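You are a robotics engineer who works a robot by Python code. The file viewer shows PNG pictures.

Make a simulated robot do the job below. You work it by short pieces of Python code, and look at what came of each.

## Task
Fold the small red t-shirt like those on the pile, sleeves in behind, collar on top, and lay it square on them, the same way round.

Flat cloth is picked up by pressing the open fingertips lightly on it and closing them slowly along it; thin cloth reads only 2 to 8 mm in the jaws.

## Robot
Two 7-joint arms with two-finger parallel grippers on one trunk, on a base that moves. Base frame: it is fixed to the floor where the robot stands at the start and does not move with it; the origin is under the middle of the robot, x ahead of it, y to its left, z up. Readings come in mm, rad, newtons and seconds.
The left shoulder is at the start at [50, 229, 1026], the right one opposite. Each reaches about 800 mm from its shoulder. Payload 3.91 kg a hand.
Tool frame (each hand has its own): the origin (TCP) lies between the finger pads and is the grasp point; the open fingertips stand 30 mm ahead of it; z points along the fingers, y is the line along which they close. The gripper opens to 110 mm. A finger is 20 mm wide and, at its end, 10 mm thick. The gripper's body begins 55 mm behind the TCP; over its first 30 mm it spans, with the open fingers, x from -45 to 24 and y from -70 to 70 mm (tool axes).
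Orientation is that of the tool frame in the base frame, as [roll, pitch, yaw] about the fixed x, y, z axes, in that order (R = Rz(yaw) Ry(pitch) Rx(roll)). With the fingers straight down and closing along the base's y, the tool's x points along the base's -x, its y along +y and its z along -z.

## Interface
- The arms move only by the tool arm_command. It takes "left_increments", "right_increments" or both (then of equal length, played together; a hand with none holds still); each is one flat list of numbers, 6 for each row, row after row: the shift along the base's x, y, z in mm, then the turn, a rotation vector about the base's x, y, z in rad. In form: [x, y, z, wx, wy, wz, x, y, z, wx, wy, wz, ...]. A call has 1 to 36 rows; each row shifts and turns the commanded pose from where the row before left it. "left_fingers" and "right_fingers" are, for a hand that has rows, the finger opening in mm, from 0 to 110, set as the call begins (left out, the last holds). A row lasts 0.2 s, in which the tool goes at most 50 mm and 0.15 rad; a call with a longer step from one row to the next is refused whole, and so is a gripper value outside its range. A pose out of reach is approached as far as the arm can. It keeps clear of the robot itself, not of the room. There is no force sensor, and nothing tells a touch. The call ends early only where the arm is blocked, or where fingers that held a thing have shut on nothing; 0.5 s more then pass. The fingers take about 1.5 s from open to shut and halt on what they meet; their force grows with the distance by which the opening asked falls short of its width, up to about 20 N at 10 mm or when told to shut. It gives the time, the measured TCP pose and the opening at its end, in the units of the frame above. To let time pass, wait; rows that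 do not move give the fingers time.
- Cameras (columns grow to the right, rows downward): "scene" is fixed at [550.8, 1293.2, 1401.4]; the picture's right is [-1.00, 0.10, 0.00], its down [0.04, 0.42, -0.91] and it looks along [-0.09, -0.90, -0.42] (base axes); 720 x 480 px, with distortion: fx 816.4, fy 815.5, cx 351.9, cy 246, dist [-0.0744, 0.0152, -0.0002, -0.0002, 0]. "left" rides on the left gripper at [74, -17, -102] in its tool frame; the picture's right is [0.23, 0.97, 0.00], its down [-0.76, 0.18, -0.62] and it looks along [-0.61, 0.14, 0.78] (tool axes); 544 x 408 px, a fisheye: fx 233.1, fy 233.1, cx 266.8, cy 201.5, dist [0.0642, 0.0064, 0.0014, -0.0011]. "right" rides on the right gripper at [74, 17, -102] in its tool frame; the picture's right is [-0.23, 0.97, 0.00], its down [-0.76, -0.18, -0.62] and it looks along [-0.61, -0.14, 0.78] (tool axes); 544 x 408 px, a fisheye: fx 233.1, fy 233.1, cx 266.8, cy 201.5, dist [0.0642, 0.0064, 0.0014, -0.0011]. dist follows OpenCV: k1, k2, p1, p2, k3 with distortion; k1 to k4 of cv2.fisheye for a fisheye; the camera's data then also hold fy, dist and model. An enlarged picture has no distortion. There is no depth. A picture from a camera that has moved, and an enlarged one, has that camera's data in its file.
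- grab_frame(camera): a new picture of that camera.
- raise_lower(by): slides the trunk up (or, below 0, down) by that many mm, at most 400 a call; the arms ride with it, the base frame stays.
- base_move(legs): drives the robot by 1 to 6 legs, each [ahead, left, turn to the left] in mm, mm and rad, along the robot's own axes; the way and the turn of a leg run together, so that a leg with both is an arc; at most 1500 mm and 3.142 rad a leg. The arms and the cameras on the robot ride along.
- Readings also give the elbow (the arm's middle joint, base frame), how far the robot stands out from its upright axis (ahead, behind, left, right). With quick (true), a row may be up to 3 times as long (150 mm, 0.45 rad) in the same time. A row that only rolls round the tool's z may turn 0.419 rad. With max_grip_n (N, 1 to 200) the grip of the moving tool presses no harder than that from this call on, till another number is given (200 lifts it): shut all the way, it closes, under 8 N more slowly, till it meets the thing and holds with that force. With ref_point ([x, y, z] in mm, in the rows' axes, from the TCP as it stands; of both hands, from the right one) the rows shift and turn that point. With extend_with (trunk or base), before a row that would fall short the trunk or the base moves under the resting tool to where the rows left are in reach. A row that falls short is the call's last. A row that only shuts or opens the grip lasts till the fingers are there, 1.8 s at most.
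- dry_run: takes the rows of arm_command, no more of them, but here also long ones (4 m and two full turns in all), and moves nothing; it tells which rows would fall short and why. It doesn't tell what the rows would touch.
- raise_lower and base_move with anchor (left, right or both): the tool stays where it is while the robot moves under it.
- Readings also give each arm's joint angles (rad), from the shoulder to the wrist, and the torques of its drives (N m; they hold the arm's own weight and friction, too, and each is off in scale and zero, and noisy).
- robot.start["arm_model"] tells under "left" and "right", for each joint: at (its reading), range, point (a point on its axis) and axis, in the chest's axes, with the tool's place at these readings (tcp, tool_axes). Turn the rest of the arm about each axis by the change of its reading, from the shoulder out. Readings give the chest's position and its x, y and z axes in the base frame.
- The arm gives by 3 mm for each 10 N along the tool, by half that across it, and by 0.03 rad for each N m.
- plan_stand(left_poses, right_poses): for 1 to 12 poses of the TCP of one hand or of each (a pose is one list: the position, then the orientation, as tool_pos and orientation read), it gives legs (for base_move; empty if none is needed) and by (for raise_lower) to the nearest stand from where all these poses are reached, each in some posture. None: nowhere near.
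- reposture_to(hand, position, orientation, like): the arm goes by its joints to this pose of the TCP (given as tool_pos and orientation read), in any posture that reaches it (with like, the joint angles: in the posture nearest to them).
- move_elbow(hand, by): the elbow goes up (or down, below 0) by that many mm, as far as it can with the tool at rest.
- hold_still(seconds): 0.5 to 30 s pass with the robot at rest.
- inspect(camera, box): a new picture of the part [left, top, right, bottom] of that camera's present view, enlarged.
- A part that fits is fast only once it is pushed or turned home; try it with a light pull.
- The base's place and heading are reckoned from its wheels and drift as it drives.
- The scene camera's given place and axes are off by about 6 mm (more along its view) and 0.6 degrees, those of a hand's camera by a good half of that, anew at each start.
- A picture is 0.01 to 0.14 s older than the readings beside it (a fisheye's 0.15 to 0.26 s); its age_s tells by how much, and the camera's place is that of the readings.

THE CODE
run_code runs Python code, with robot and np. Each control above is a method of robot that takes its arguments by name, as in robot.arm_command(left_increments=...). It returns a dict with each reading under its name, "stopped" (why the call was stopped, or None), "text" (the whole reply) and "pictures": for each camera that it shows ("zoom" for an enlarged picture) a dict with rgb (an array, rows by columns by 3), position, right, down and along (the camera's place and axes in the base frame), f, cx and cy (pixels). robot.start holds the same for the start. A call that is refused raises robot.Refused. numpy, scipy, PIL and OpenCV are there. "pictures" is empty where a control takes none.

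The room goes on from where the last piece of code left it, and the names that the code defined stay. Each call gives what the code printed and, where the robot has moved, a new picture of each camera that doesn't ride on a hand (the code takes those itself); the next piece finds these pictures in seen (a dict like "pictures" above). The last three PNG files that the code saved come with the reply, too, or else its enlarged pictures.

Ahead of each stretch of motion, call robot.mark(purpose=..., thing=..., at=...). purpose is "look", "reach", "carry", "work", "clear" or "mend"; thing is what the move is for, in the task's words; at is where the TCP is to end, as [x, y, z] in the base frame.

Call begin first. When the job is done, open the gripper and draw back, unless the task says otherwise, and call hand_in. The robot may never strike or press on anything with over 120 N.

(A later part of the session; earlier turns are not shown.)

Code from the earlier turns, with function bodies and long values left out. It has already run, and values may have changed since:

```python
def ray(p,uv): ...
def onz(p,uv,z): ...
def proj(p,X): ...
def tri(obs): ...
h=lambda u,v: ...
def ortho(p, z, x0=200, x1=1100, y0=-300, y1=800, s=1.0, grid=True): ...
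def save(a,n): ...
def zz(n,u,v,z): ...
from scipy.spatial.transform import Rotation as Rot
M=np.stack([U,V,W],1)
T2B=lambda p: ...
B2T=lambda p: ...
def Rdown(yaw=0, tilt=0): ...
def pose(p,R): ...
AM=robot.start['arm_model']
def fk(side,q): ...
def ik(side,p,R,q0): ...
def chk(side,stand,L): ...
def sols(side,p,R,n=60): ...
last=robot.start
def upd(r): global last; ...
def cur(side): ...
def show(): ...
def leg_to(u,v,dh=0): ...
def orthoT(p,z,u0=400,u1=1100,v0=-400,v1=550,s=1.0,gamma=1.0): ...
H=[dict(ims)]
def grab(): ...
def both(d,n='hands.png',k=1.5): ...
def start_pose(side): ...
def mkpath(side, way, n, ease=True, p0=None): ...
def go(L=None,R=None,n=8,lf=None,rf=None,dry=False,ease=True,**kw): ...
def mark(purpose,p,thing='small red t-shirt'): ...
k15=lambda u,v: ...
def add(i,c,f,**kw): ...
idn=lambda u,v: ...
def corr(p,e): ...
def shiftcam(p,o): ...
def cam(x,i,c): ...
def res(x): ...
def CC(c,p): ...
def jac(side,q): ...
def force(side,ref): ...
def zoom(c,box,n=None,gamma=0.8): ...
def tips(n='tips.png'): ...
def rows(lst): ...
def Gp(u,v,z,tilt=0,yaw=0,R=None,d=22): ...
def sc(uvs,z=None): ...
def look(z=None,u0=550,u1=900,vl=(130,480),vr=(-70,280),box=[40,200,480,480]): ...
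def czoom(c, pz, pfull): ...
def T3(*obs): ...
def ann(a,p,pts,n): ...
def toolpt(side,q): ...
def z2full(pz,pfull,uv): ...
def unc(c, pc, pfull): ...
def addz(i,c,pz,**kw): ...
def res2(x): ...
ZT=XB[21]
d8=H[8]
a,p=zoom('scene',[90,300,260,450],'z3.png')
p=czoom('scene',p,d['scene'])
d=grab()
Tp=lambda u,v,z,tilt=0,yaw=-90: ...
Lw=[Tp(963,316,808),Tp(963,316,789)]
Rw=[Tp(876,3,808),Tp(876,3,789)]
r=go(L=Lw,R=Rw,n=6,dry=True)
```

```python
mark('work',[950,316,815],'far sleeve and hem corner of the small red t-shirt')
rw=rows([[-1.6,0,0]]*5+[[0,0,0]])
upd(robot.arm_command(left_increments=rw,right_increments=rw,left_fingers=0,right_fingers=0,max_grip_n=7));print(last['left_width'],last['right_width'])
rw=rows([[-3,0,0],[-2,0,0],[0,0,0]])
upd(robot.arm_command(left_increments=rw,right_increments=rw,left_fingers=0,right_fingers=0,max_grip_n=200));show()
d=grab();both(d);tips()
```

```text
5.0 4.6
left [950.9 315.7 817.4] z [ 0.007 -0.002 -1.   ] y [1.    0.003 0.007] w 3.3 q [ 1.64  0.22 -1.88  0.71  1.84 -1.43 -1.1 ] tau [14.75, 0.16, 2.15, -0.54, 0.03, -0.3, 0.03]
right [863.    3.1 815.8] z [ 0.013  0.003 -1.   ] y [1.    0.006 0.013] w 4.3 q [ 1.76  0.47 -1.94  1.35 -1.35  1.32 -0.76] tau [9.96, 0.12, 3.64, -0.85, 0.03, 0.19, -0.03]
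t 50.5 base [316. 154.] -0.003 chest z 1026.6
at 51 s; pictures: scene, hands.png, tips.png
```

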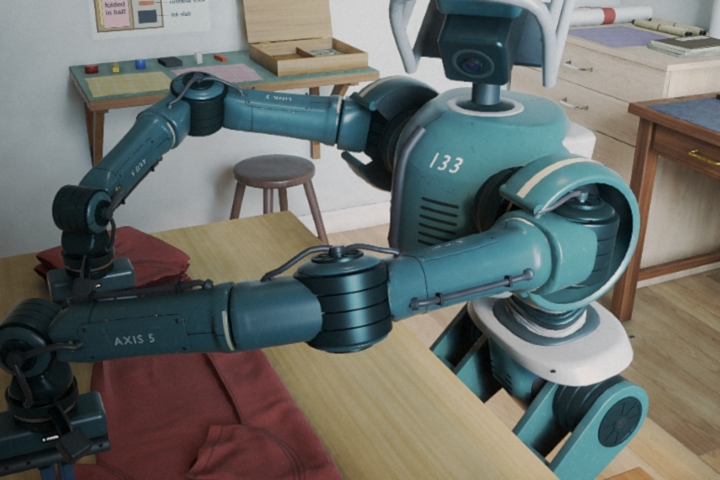

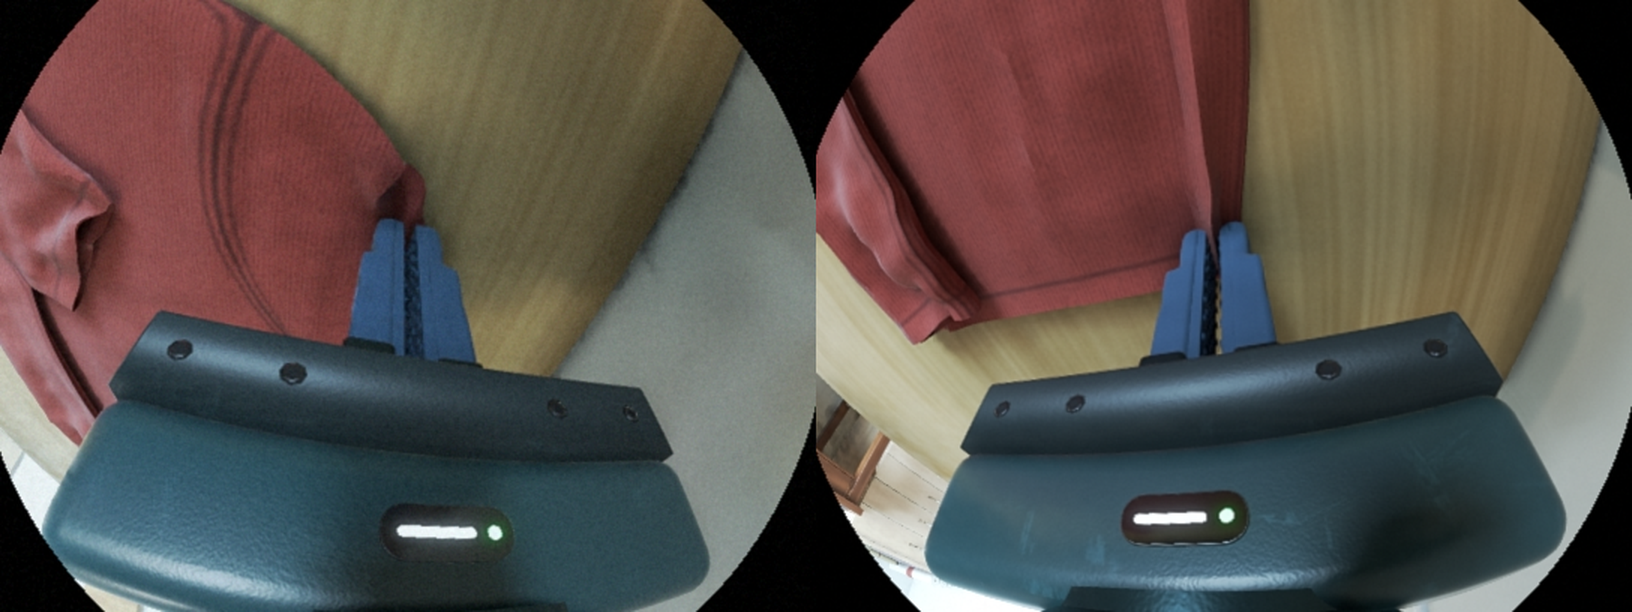

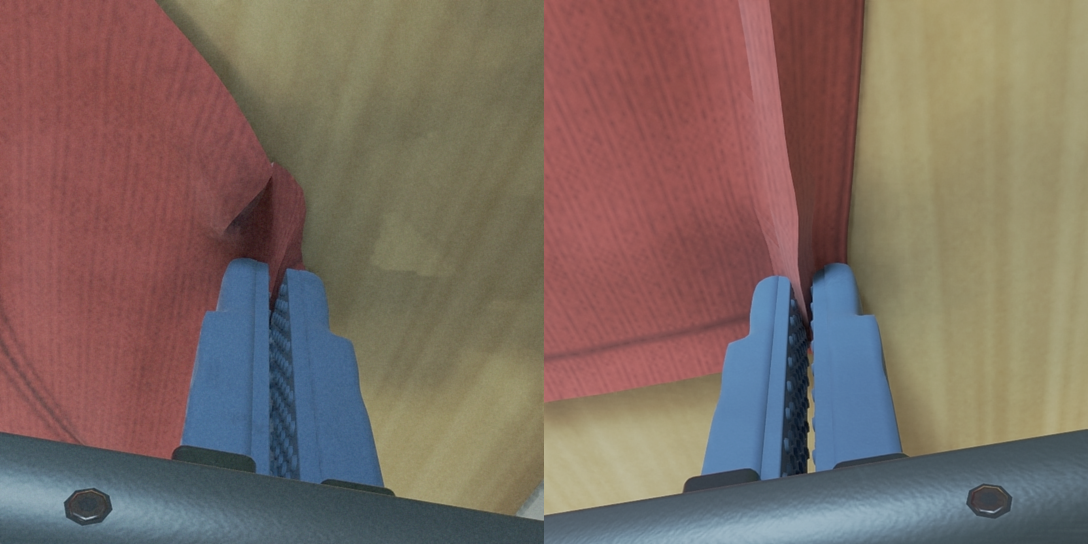

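```python
PRESS={}
def start_pose(side):
    p,R=cur(side)
    if side in PRESS: p=p.copy();p[2]=PRESS[side]
    return p,R
PRESS={'left':811.8,'right':812.7}
Lw=[Tp(936,316,835,8),Tp(886,316,882,18),Tp(826,316,898,28),Tp(762,316,868,38),Tp(718,316,820,45)]
Rw=[Tp(858,3,802,8),Tp(845,3,815,18),Tp(828,3,819,28),Tp(810,3,814,38),Tp(796,3,803,45)]
r=go(L=Lw,R=Rw,n=16,dry=True)
if 'every row' in r['text']:
    mark('work',Lw[-1][0],'far side and sleeve of the small red t-shirt')
    go(L=Lw,R=Rw,n=16);PRESS={};show()
    d=look(ZT+6,600,950,(130,480),(-100,250),[60,280,400,480])
```

```text
left hand would fall short: row 15, 16 (row 15: joint 4 at its end (1 is at the shoulder); short by 13.0 mm and 0.017 rad; the last pose is in reach with the trunk moved by 50.0 mm; with extend_with the robot looks for a place from which the rows are in reach)
at 51 s; pictures: scene
```

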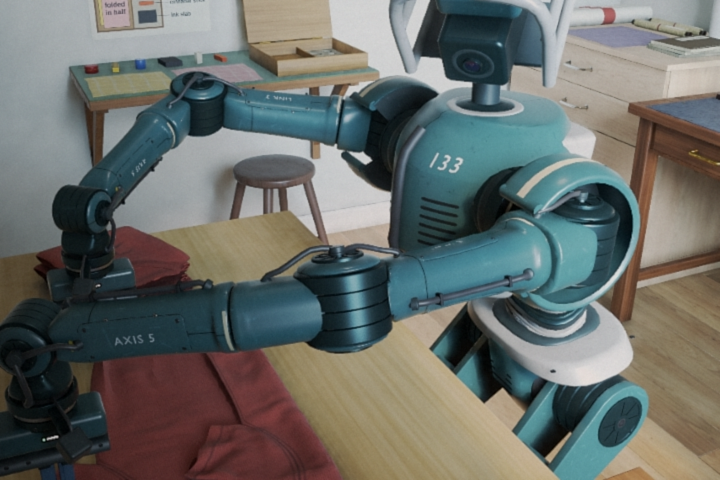

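```python
Lw=[Tp(936,316,835,6),Tp(886,316,882,14),Tp(826,316,898,21),Tp(762,316,868,27),Tp(718,316,820,30)]
r=go(L=Lw,R=Rw,n=16,dry=True)
if 'every row' in r['text']:
    mark('work',Lw[-1][0],'far side and sleeve of the small red t-shirt')
    go(L=Lw,R=Rw,n=16);PRESS={};show()
    d=look(ZT+6,600,950,(130,480),(-100,250),[60,280,400,480])
```

```text
every row is in reach
left [702.4 316.1 846.6] z [ 0.492  0.006 -0.87 ] y [0.87  0.    0.492] w 3.0 q [ 1.97  0.83 -2.05  2.43  1.08 -1.28  0.13] tau [11.08, -1.37, 4.23, -0.57, -0.39, -0.06, -0.07]
right [774.3   2.7 824.4] z [ 0.704 -0.003 -0.71 ] y [ 0.71  -0.003  0.704] w 4.3 q [ 1.87  0.72 -2.15  2.27 -2.49  1.22  0.28] tau [8.99, -0.01, 4.64, 0.1, -0.48, 0.21, -0.02]
t 54.3 base [316. 154.] -0.003 chest z 1026.3
at 55 s; pictures: scene, hands.png, zs.png, o.png
```

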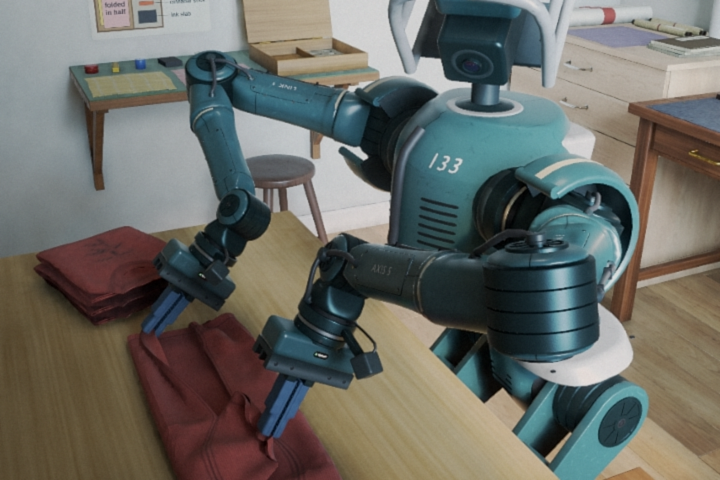

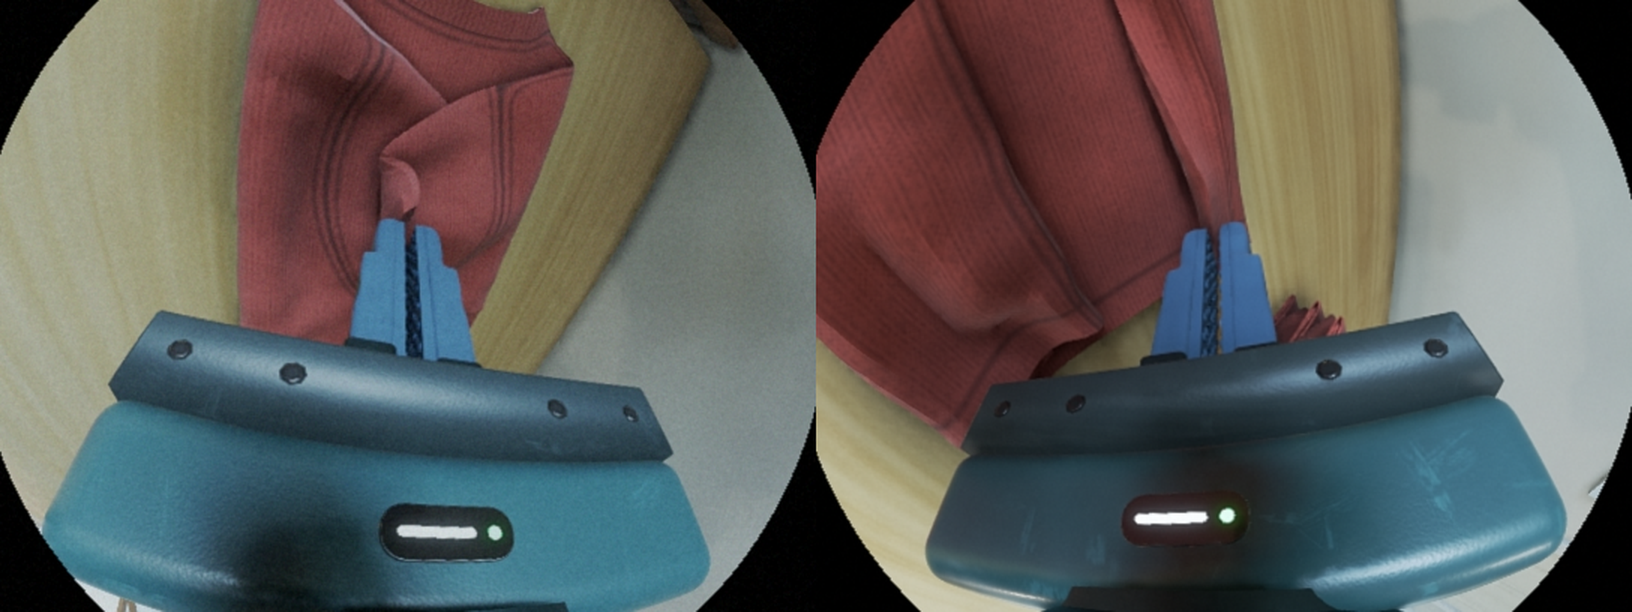

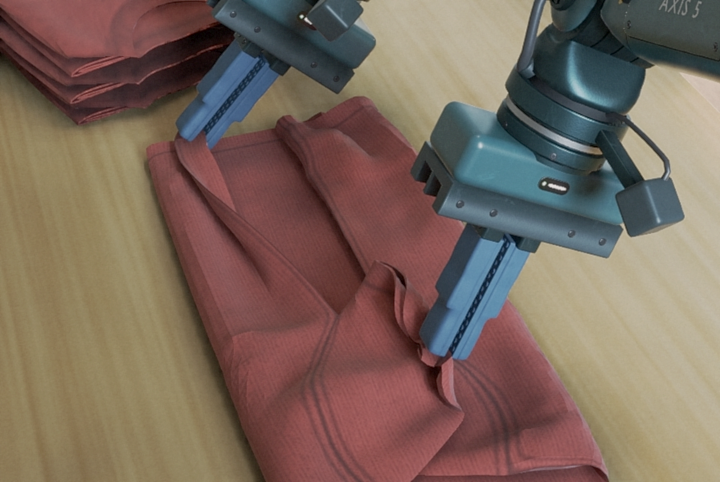

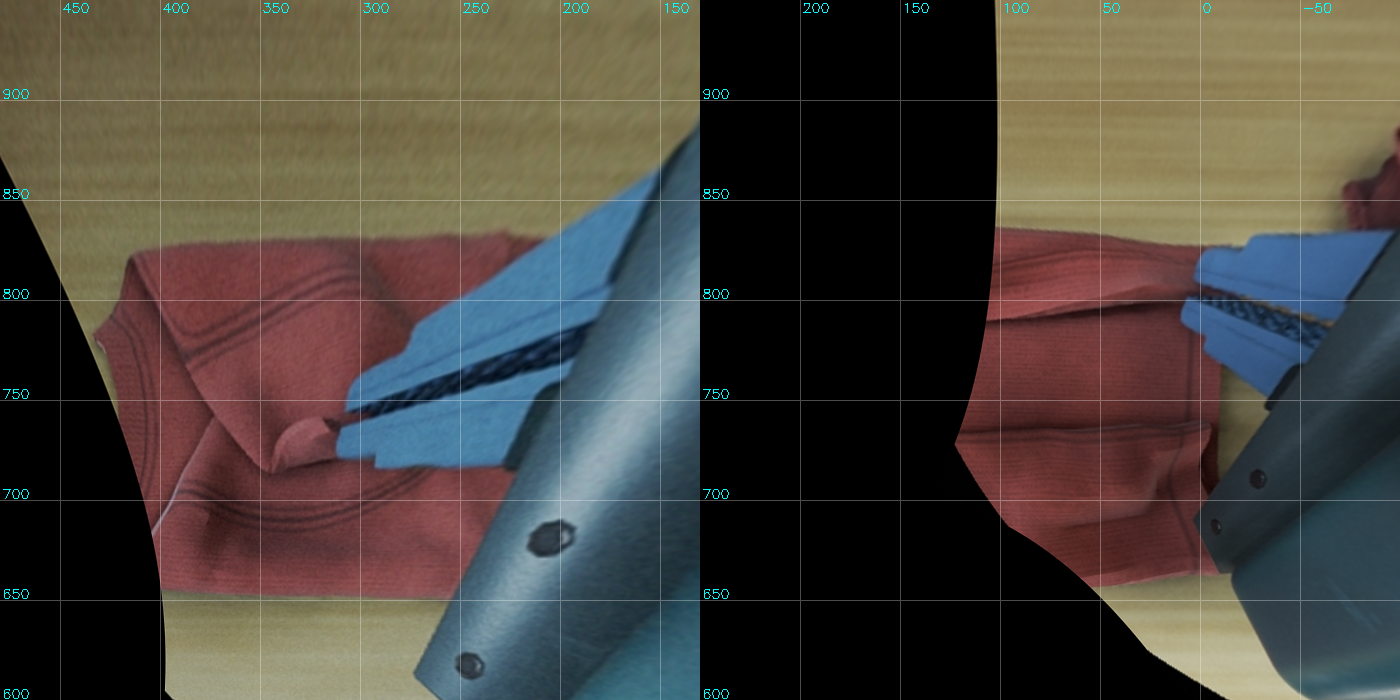

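```python
go(L=[Tp(700,316,803,26)],R=[Tp(785,3,799,47)],n=4)
mark('clear',Tp(672,316,865,8)[0],'far side and sleeve of the small red t-shirt')
go(L=[Tp(694,316,802,24)],R=[Tp(779,3,800,46)],n=2,lf=14,rf=14)
go(L=[Tp(670,316,802,16),Tp(660,316,815,12),Tp(672,316,865,5)],R=[Tp(755,3,801,38),Tp(742,3,815,28),Tp(730,3,865,10)],n=8);show()
d=look(ZT+8,600,900,(130,480),(-100,250),[60,280,400,480])
```

```text
left [669.1 315.7 895.5] z [ 0.079  0.002 -0.997] y [ 0.997 -0.001  0.079] w 13.9 q [ 2.08  0.83 -1.91  2.25  1.78 -1.39 -0.22] tau [11.62, -1.48, 4.48, -1.06, -0.18, -0.12, 0.02]
right [725.5   3.5 895.1] z [ 0.163 -0.003 -0.987] y [0.987 0.002 0.163] w 14.2 q [ 2.08  0.74 -1.96  2.09 -1.43  1.32 -0.29] tau [8.43, -1.26, 4.85, -1.52, -0.24, -0.03, 0.07]
t 61.4 base [316. 154.] -0.003 chest z 1027.0
at 61 s; pictures: scene, hands.png, zs.png, o.png
```

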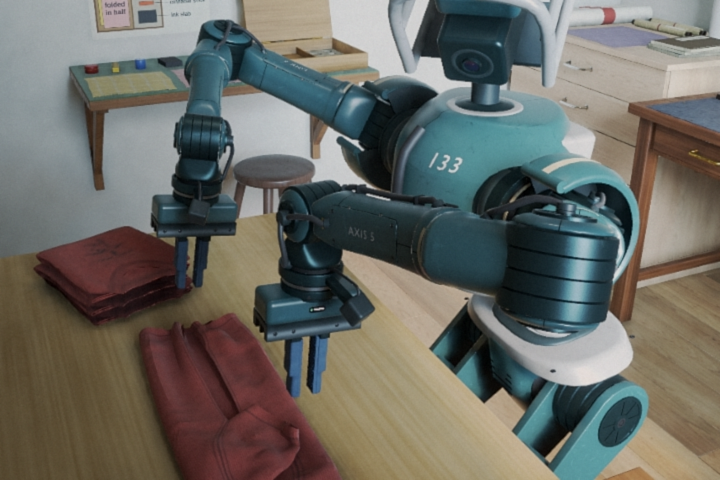

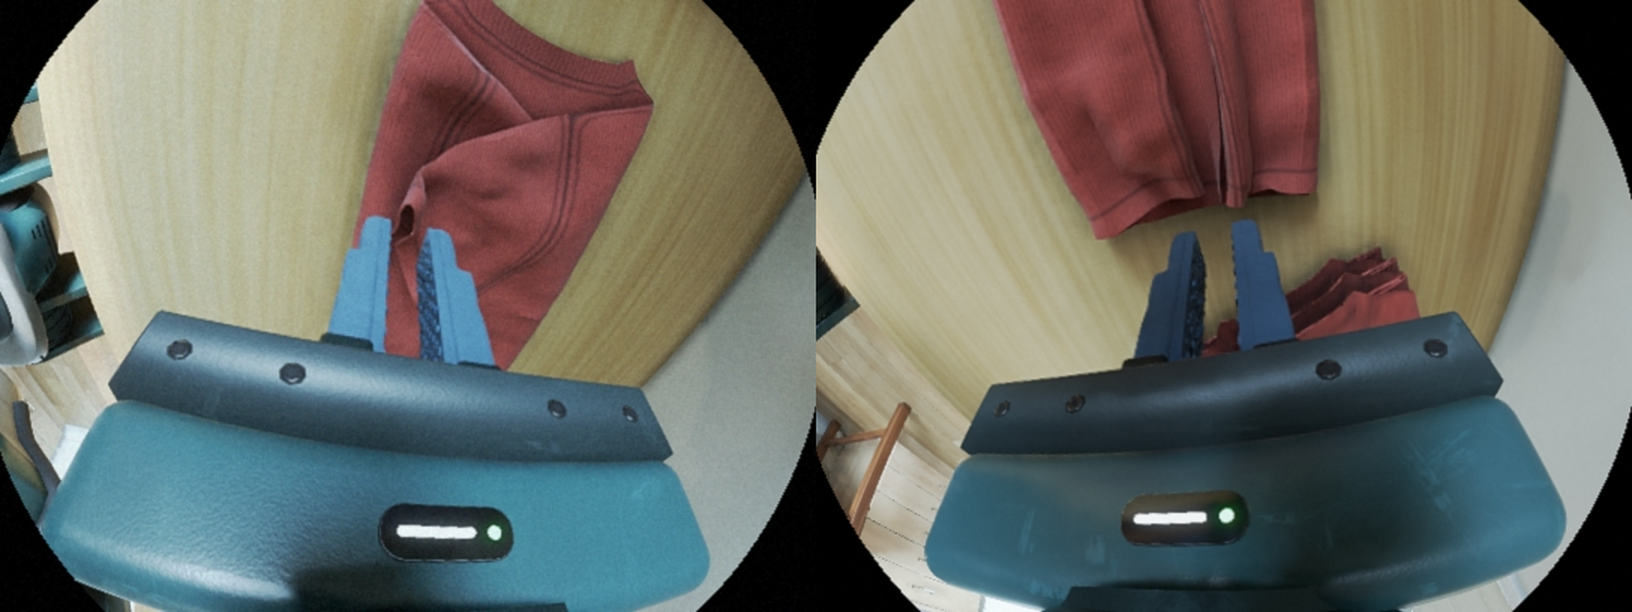

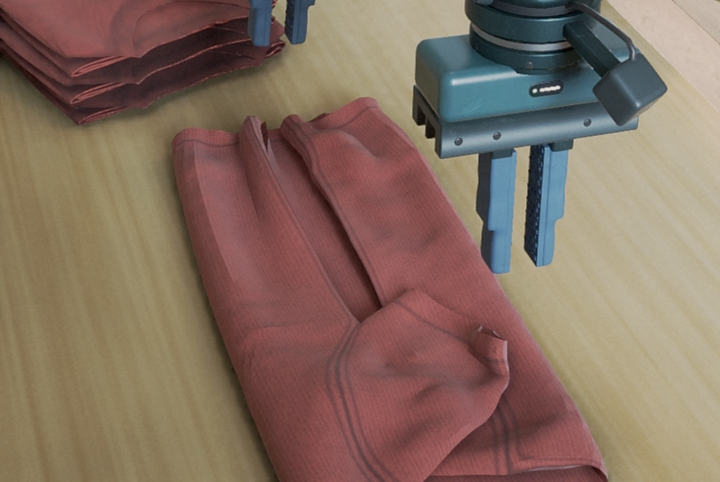

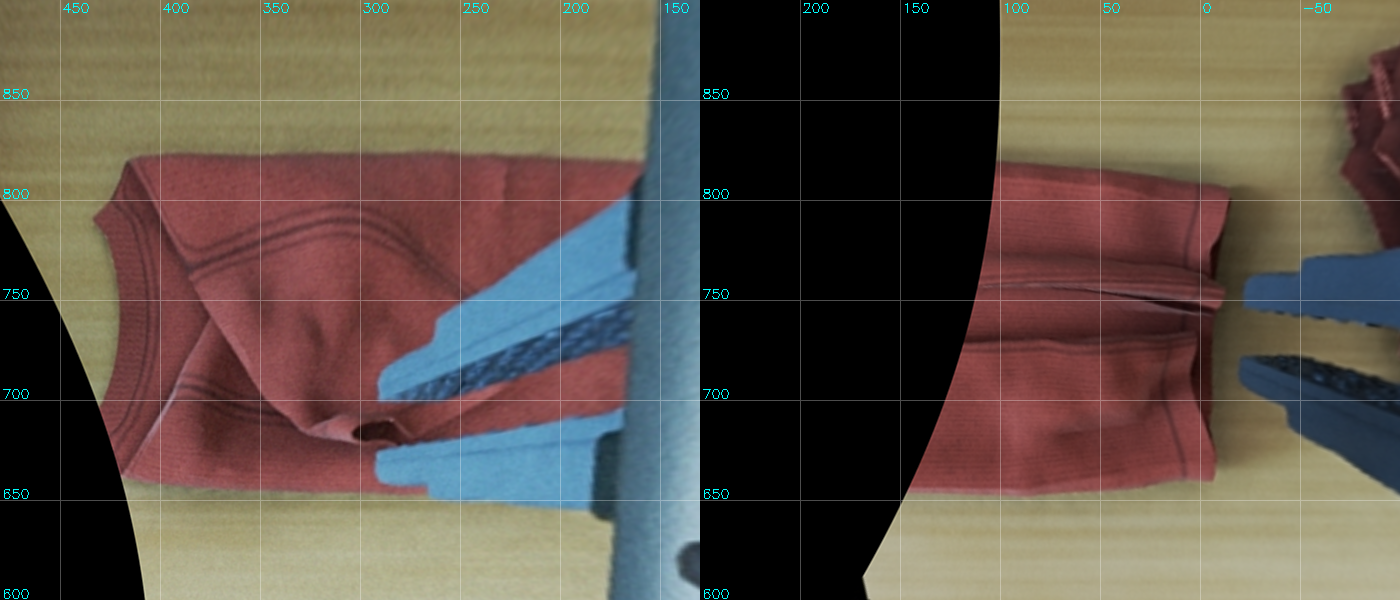

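```python
def RR(yaw=0,tu=0,tv=0,pair=0):
    # tu>0: fingers point to +u ; tv>0: fingers point to +v ; pair: whole frame turned about z
    R0=np.array([[-1,0,0],[0,1,0],[0,0,-1.]]);rv=lambda a:Rot.from_rotvec(np.radians(a)).as_matrix()
    return M@rv([0,0,pair])@rv([tv,0,0])@rv([0,-tu,0])@rv([0,0,yaw])@R0
def TP(u,v,z,R): return Gp(u,v,z,R=R,d=30)
print(B2T(RR(0,0,20)[:,2]))
def dry_seq(Ls,Rs):
    a={}
    for side,ws in(('left',Ls),('right',Rs)):
        if ws is None: continue
        p,R=start_pose(side);out=[]
        for w in ws:
            q=T2B(w[0]);out+=list(q-p)+list(Rot.from_matrix(w[1]@R.T).as_rotvec());p,R=q,w[1]
        a[side+'_increments']=[float(x) for x in out]
    r=robot.dry_run(**a);print(r['text']);return r
La=[TP(765,200,860,RR(-45,5)),TP(795,70,845,RR(-8,4)),TP(793,10,825,RR(0,4))]
Ra=[TP(690,5,858,RR(-45,18)),TP(675,10,842,RR(-8,25)),TP(675,12,825,RR(0,25))]
arc=lambda u,tu:[TP(u,28,787,RR(0,tu)),TP(u,55,870,RR(0,tu,3)),TP(u,125,935,RR(0,tu,0)),TP(u,212,957,RR(0,tu,-5)),TP(u,300,932,RR(0,tu,-10)),TP(u,362,870,RR(0,tu,-15)),TP(u,387,805,RR(0,tu,-18))]
dry_seq(La+[TP(793,10,787,RR(0,4))]+arc(793,4),Ra+[TP(675,12,787,RR(0,25))]+arc(675,25));
```

```text
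[-0.          0.34202014 -0.93969262]
right hand would fall short: row 10, 11 (row 10: joint 2 at its end (1 is at the shoulder); short by 55.0 mm and 0.052 rad; no clear posture reaches the last pose from here; it does with the base 0.0 mm ahead and 100.0 to the left and the trunk moved by 150.0; with extend_with the robot looks for a place from which the rows are in reach)
at 61 s; pictures: scene
```

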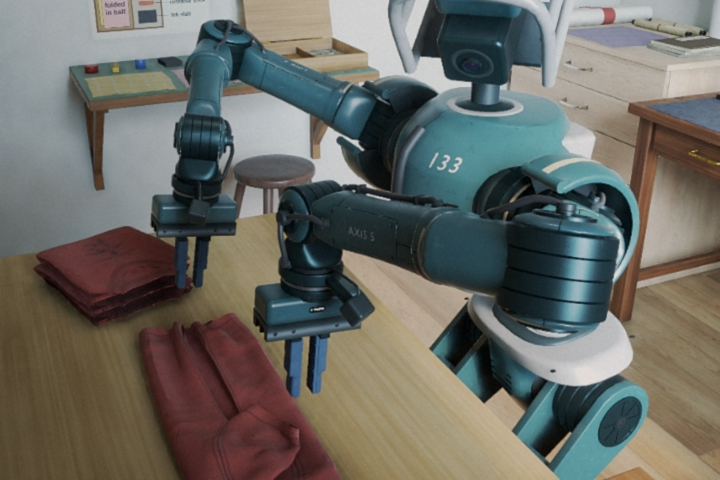

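```python
def segd(a,b,c,d):
    t=np.linspace(0,1,15)[:,None];P=a+(b-a)*t;Q=c+(d-c)*t
    return np.linalg.norm(P[:,None]-Q[None],axis=2).min()
def sim(seq,q0=None):
    q={s:np.array(last[s+'_joint angles']) for s in('left','right')} if q0 is None else q0
    for st,L,R in seq:
        Rb=Rot.from_rotvec([0,0,np.radians(st[3])]).as_matrix();o=np.array(st[:3],float);caps={};txt=''
        for s,w in(('left',L),('right',R)):
            q[s],e=ik(s,Rb.T@(w[0]-o),Rb.T@M.T@w[1],q[s]);p,Rt,P=fk(s,q[s])
            rg=np.array(AM[s]['range']);mg=np.minimum(q[s]-rg[:,0],rg[:,1]-q[s])
            txt+=f' {s[0]} {np.round(w[0]).astype(int)} e={e:.0f} q={q[s].round(1)} j{mg.argmin()+1}:{mg.min():.2f} |'
            sy=-17 if s=='left' else 17
            caps[s]=[(P[1],P[3],60),(P[3],P[5],50),(P[5],p-Rt[:,2]*110,48),(p+Rt@[-10,-35,-80],p+Rt@[-10,35,-80],36),(p+Rt@[40,sy,-125],p+Rt@[78,sy,-108],22)]
        dm=min((segd(a,b,c,d)-r-r2,i,j) for i,(a,b,r) in enumerate(caps['left']) for j,(c,d,r2) in enumerate(caps['right']))
        print(txt,'gap %.0f'%dm[0],dm[1:])
    return q
s1=(316,154,1026,0);s2=(306,314,1026,0)
def pairB(v,z,tv,un=675,uf=793,tn=22,tf=0): return TP(un,v,z,RR(0,tn,tv)),TP(uf,v,z,RR(0,tf,tv))
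seq=[(s1,*pairB(10,825,0)),(s1,*pairB(10,787,0)),(s1,*pairB(55,870,0)),(s1,*pairB(135,935,0)),(s2,*pairB(295,935,0)),(s2,*pairB(362,870,-10)),(s2,*pairB(387,805,-18))]
q=sim(seq)
def pairC(c,z,ang,tv,half=55,tn=12,tf=-12):
    # c centre; ang: turn of the pair (0: right hand far)
    a=np.radians(ang);dv=np.array([np.cos(a),np.sin(a)])*half
    return TP(c[0]-dv[0],c[1]-dv[1],z,RR(0,tn,tv,ang)),TP(c[0]+dv[0],c[1]+dv[1],z,RR(0,tf,tv,ang))
print('carry')
s3=(295,-270,1026,-22)
seq=[(s2,*pairC((737,225),787,0,12)),(s2,*pairC((737,290),930,0,0)),(s2,*pairC((720,360),1070,0,0))]+[(s2,*pairC((700,330),1090,a,0)) for a in(-40,-80,-120)]+[(s3,*pairC((760,-80),1090,-160,0)),(s3,*pairC((810,-180),950,-160,-10)),(s3,*pairC((840,-265),850,-160,-30))]
q=sim(seq,q)
```

```text
l [664  10 853] e=0 q=[ 1.9 -0.2 -1.8  1.7  1.5 -1.3  1.9] j2:0.16 | r [793  10 855] e=0 q=[ 1.8  0.6 -1.9  1.7 -1.4  1.4 -2.1] j6:0.61 | gap 21 (3, 4)
 l [664  10 815] e=0 q=[ 1.9 -0.3 -1.9  1.7  1.5 -1.3  2. ] j2:0.13 | r [793  10 817] e=0 q=[ 1.8  0.6 -1.9  1.7 -1.4  1.3 -2.1] j3:0.66 | gap 21 (3, 4)
 l [664  55 898] e=0 q=[ 2.  -0.1 -1.7  1.8  1.6 -1.4  1.9] j2:0.32 | r [793  55 900] e=0 q=[ 1.9  0.5 -1.8  1.6 -1.3  1.5 -2.1] j6:0.53 | gap 21 (3, 4)
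 l [664 135 963] e=0 q=[ 2.1  0.2 -1.6  2.   1.7 -1.5  1.8] j4:0.48 | r [793 135 965] e=0 q=[ 2.   0.2 -1.7  1.4 -1.2  1.6 -2. ] j6:0.42 | gap 21 (3, 4)
 l [664 295 963] e=0 q=[ 2.1  0.2 -1.7  2.   1.7 -1.5  1.8] j4:0.50 | r [793 295 965] e=0 q=[ 2.   0.2 -1.7  1.3 -1.2  1.6 -2. ] j6:0.42 | gap 21 (3, 4)
 l [664 367 897] e=0 q=[ 2.   0.6 -1.8  2.3  1.4 -1.3  1.8] j4:0.20 | r [793 367 900] e=0 q=[ 1.9 -0.1 -1.8  1.1 -1.2  1.6 -2. ] j2:0.30 | gap 21 (3, 4)
 l [664 396 831] e=0 q=[ 1.8  0.8 -1.9  2.4  1.1 -1.1  1.9] j4:0.10 | r [793 396 834] e=0 q=[ 1.7 -0.3 -1.9  0.8 -1.3  1.6 -2. ] j2:0.08 | gap 21 (3, 4)
carry
 l [676 219 816] e=0 q=[ 1.7 -0.2 -1.8  1.6  1.5 -1.6  1.7] j2:0.23 | r [798 219 816] e=0 q=[ 1.7  0.5 -1.8  1.4 -1.2  1.4 -2.3] j6:0.62 | gap 24 (2, 4)
 l [676 290 959] e=0 q=[ 1.9  0.2 -1.5  1.9  1.7 -1.6  1.7] j6:0.38 | r [798 290 959] e=0 q=[ 1.9  0.2 -1.7  1.1 -1.1  1.7 -2.2] j6:0.27 | gap 24 (2, 4)
 l [ 659  360 1099] e=0 q=[ 2.1  0.4 -1.3  1.8  2.  -1.9  1.5] j6:0.13 | r [ 781  360 1099] e=0 q=[ 2.2 -0.2 -2.   0.5 -0.7  2.  -2.3] j6:0.02 | gap 12 (3, 1)
 l [ 653  369 1119] e=0 q=[ 2.   0.4 -1.1  1.8  2.  -1.9  0.8] j6:0.10 | r [ 747  291 1119] e=0 q=[ 2.4  0.1 -2.1  1.1 -0.5  1.7 -1.6] j6:0.31 | gap 24 (2, 4)
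 l [ 689  390 1119] e=0 q=[ 1.9  0.4 -1.   1.6  2.  -2.   0. ] j6:0.02 | r [ 711  270 1119] e=0 q=[ 2.7  0.2 -2.3  1.5 -0.3  1.4 -1. ] j1:0.27 | gap 24 (2, 4)
 l [ 731  383 1119] e=0 q=[ 2.   0.4 -1.2  1.4  2.1 -2.  -0.9] j6:0.02 | r [ 669  277 1119] e=0 q=[ 2.9  0.2 -2.4  1.7 -0.2  1.2 -0.3] j1:0.02 | gap 24 (2, 4)
 l [ 818  -59 1119] e=0 q=[ 2.7  0.9 -2.4  1.3  2.3 -2.  -2.1] j6:0.02 | r [ 702 -101 1119] e=63 q=[ 2.4 -0.4 -1.6  1.  -0.9  1.3  0.7] j2:0.02 | gap 80 (3, 4)
 l [ 869 -164  979] e=0 q=[ 2.3  0.6 -2.4  1.2  2.3 -1.7 -2.1] j3:0.16 | r [ 754 -206  979] e=0 q=[ 2.1 -0.4 -1.8  1.  -0.9  1.3  0.6] j2:0.05 | gap 24 (2, 4)
 l [ 903 -258  875] e=0 q=[ 1.8  0.1 -2.4  0.5  2.3 -1.9 -2.1] j6:0.06 | r [ 787 -300  875] e=0 q=[ 1.7 -0.  -1.8  1.1 -0.9  1.1  0.3] j2:0.37 | gap 24 (2, 4)
at 61 s; pictures: none, as the robot has not moved
```

```python
La=[TP(678,180,865,RR(-42,13)),TP(675,50,848,RR(-5,21)),TP(675,12,822,RR(0,22))]
Ra=[TP(772,3,860,RR(-40,3)),TP(794,6,842,RR(-3,0)),TP(794,8,822,RR(0,0))]
r=go(L=La,R=Ra,n=16,dry=True)
if 'every row' in r['text']:
    mark('reach',La[-1][0],'hem corners of the small red t-shirt')
    go(L=La,R=Ra,n=16,lf=38,rf=38);show()
    d=look(ZT+6,600,900,(-100,250),(-100,250),[60,240,400,480])
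```

```text
every row is in reach
left [662.8  12.2 849.5] z [ 0.378  0.007 -0.926] y [-0.006  1.     0.005] w 38.0 q [ 2.04 -0.28 -1.9   1.69  1.62 -1.22  1.96] tau [12.62, 3.39, 4.67, -1.67, -0.35, -0.14, -0.06]
right [794.3   8.  851.4] z [ 0.002  0.004 -1.   ] y [0.005 1.    0.004] w 38.3 q [ 1.83  0.61 -1.88  1.69 -1.37  1.39 -2.11] tau [11.0, 0.17, 5.4, -0.52, -0.08, -0.02, 0.06]
t 65.0 base [316. 154.] -0.003 chest z 1027.0
at 65 s; pictures: scene, hands.png, zs.png, o.png
```

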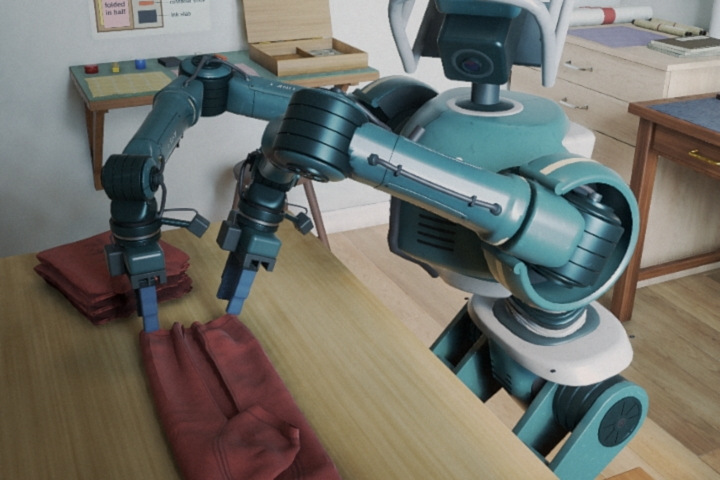

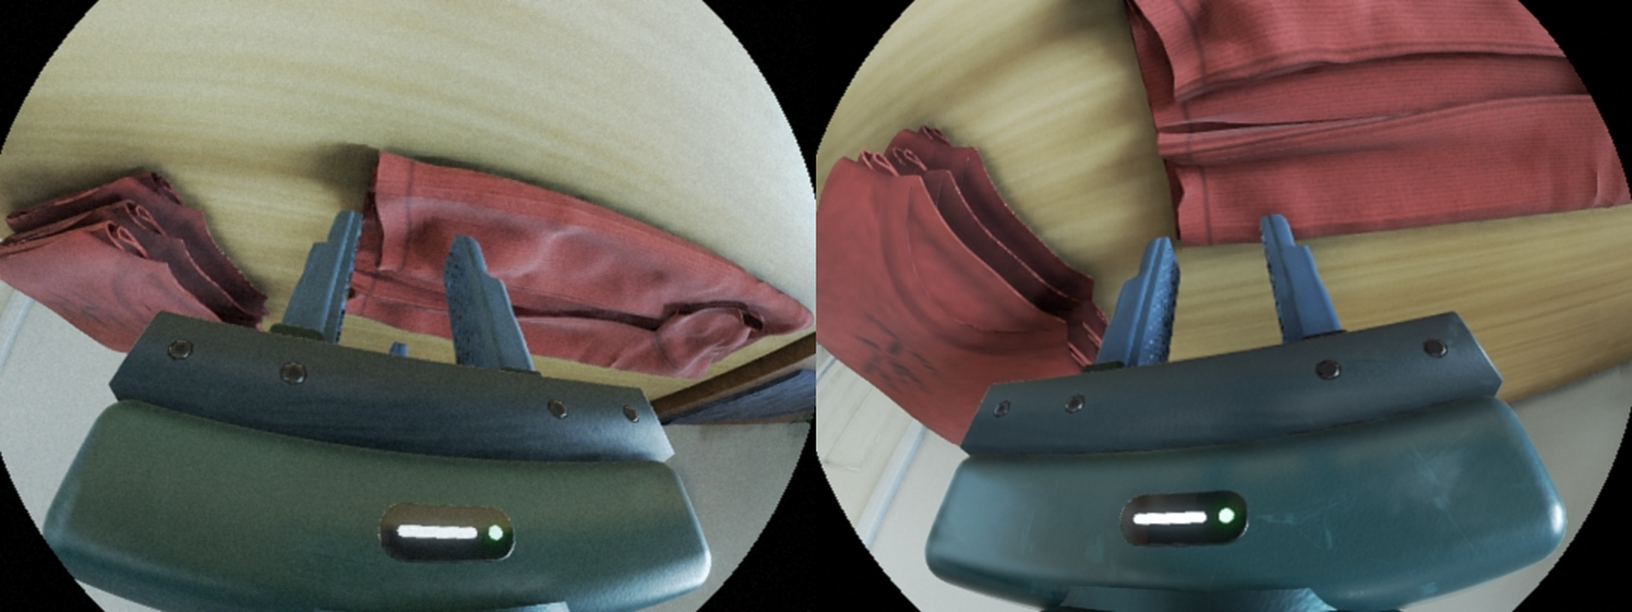

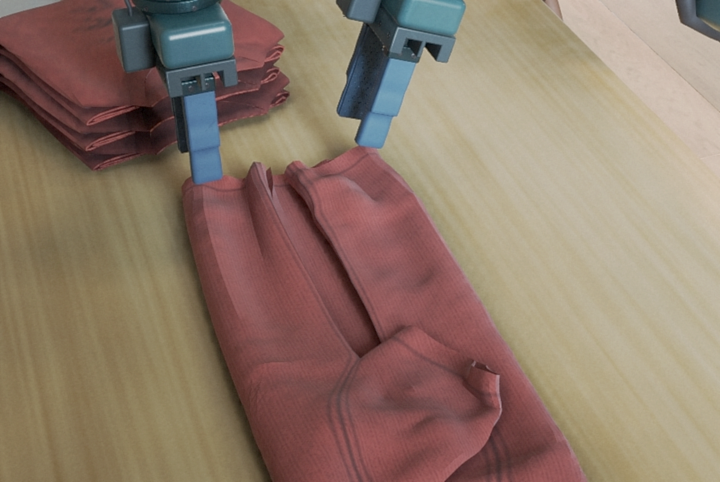

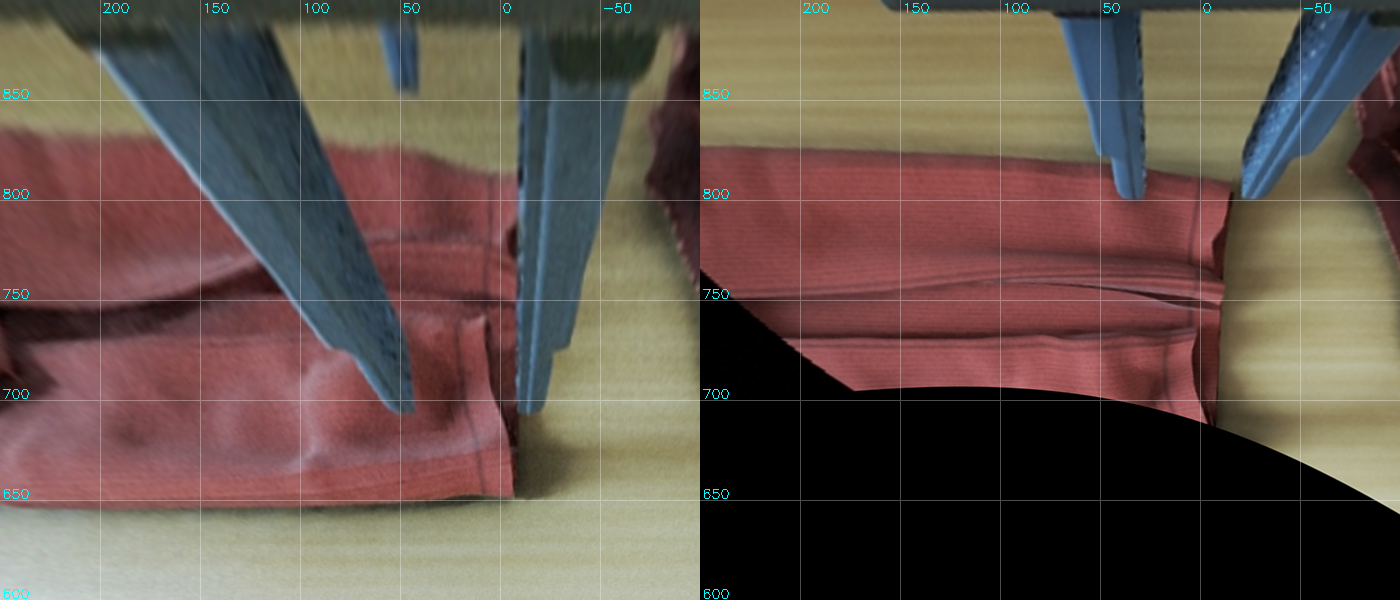

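```python
mark('reach',TP(670,16,787,RR(0,22))[0],'hem corners of the small red t-shirt')
ref=last
go(L=[TP(670,16,800,RR(0,22)),TP(670,16,786.5,RR(0,22))],R=[TP(796,10,798,RR()),TP(796,10,783,RR())],n=6);show();print(force('left',ref),force('right',ref))
tips();zoom('scene',[120,280,280,380],'zs.png',0.7);
```

```text
left [659.6  16.  816.2] z [ 0.373 -0.    -0.928] y [0.005 1.    0.001] w 38.0 q [ 1.95 -0.28 -1.94  1.71  1.52 -1.21  2.  ] tau [10.52, 1.67, 3.73, -1.33, -0.05, -0.12, 0.0]
right [795.5  10.  817.3] z [ 0.005  0.004 -1.   ] y [-0.002  1.     0.004] w 38.3 q [ 1.77  0.59 -1.91  1.68 -1.43  1.33 -2.1 ] tau [8.39, -0.87, 3.4, 0.08, 0.05, -0.14, 0.01]
t 66.6 base [316. 154.] -0.003 chest z 1027.2
[0.2 2.3 6.8] [ 0.2 -1.6  6.6]
at 67 s; pictures: scene, tips.png, zs.png
```

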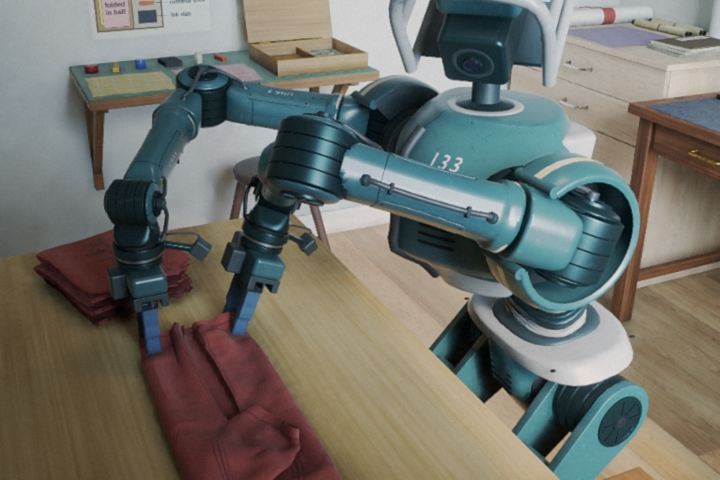

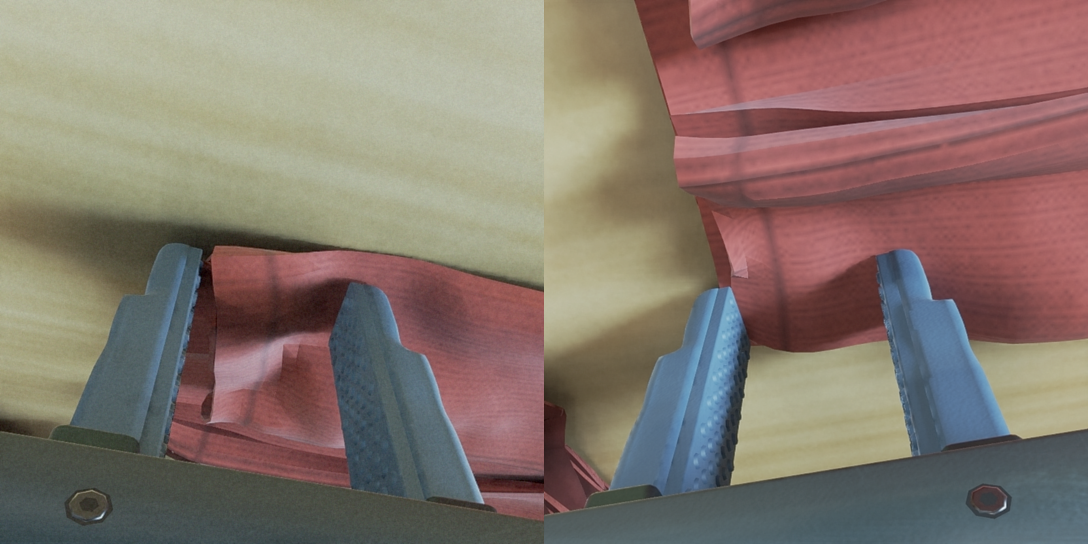

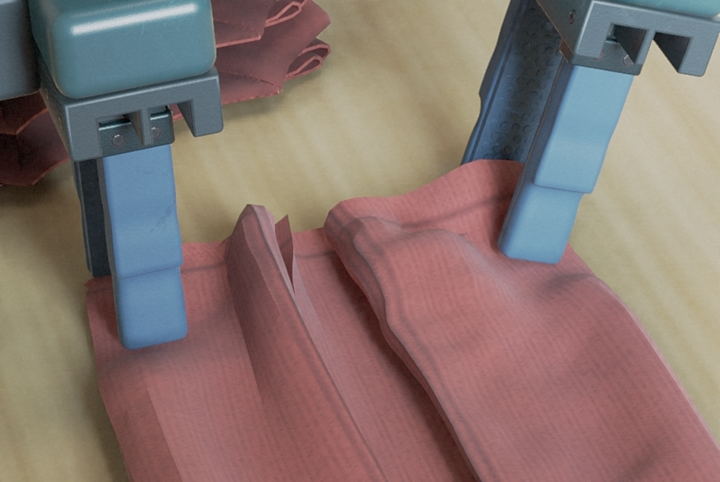

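```python
mark('work',TP(670,30,787,RR(0,22))[0],'hem corners of the small red t-shirt')
rw=rows([[0,2.6,0]]*5+[[0,0,0]])
upd(robot.arm_command(left_increments=rw,right_increments=rw,left_fingers=0,right_fingers=0,max_grip_n=7));print(last['left_width'],last['right_width'])
rw=rows([[0,0,0]])
upd(robot.arm_command(left_increments=rw,right_increments=rw,left_fingers=0,right_fingers=0,max_grip_n=200));show()
tips();zoom('scene',[120,280,280,380],'zs.png',0.7);
```

```text
6.3 12.5
left [659.7  29.9 816.1] z [ 0.375 -0.006 -0.927] y [ 0.004  1.    -0.005] w 6.3 q [ 1.95 -0.24 -1.94  1.77  1.49 -1.2   2.02] tau [11.03, 1.74, 3.84, -1.01, -0.06, 0.2, 0.03]
right [796.2  23.5 817.3] z [ 0.002  0.006 -1.   ] y [0.    1.    0.006] w 6.9 q [ 1.76  0.56 -1.9   1.66 -1.42  1.33 -2.09] tau [8.52, 0.56, 3.29, 0.01, -0.19, 0.07, 0.05]
t 69.6 base [316. 154.] -0.003 chest z 1026.9
at 70 s; pictures: scene, tips.png, zs.png
```

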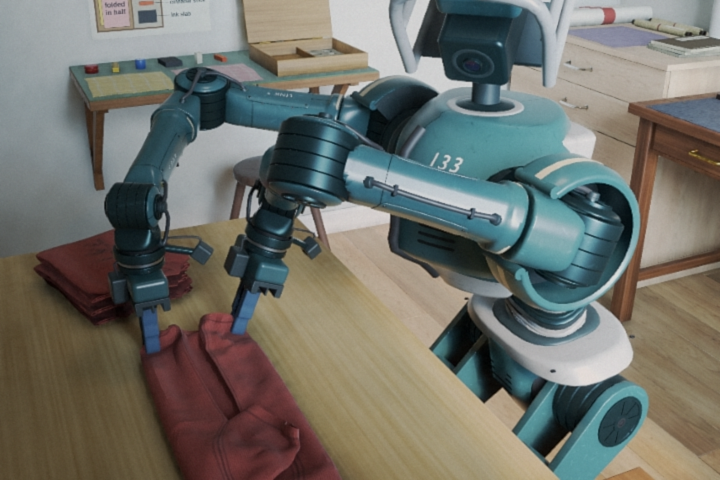

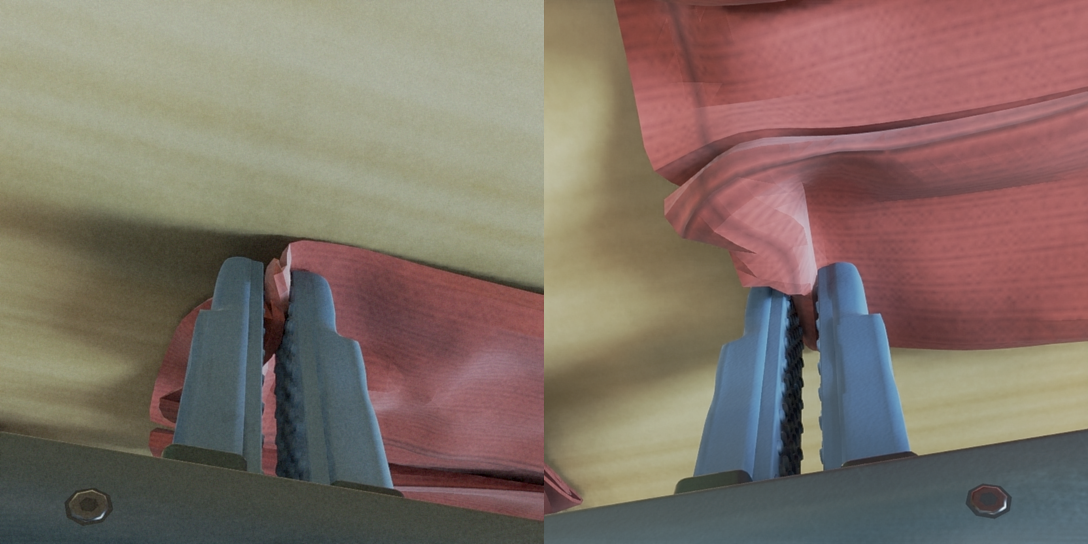

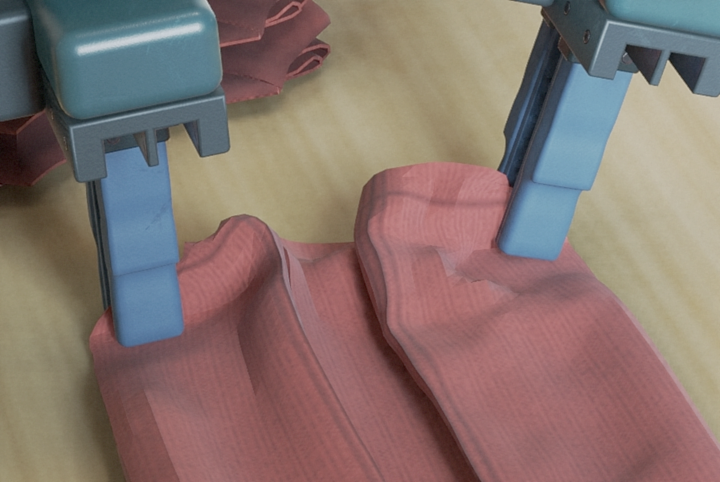

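```python
PRESS={'left':814.3,'right':813.0}
Lw=[TP(671,36,820,RR(0,22)),TP(672,70,885,RR(0,22)),TP(674,135,937,RR(0,22))]
Rw=[TP(797,30,820,RR()),TP(798,64,885,RR()),TP(801,129,937,RR())]
r=go(L=Lw,R=Rw,n=10,dry=True)
if 'every row' in r['text']:
    mark('work',Lw[-1][0],'hem half of the small red t-shirt')
    go(L=Lw,R=Rw,n=10);PRESS={};show()
    d=grab();both(d);zoom('scene',[60,200,400,480],'zs.png',0.7)
```

```text
every row is in reach
left [663.3 134.4 965. ] z [ 0.37   0.004 -0.929] y [-0.001  1.     0.004] w 5.9 q [ 2.2   0.2  -1.7   2.03  1.76 -1.4   1.8 ] tau [12.37, 1.14, 4.48, -2.47, -0.25, -0.22, 0.05]
right [800.1 129.2 967.3] z [-0.003 -0.002 -1.   ] y [-0.002  1.    -0.002] w 6.9 q [ 1.97  0.24 -1.72  1.38 -1.18  1.6  -2.04] tau [11.54, 1.8, 4.98, -1.86, -0.11, -0.05, 0.06]
t 72.1 base [316. 154.] -0.003 chest z 1026.0
at 72 s; pictures: scene, hands.png, zs.png
```

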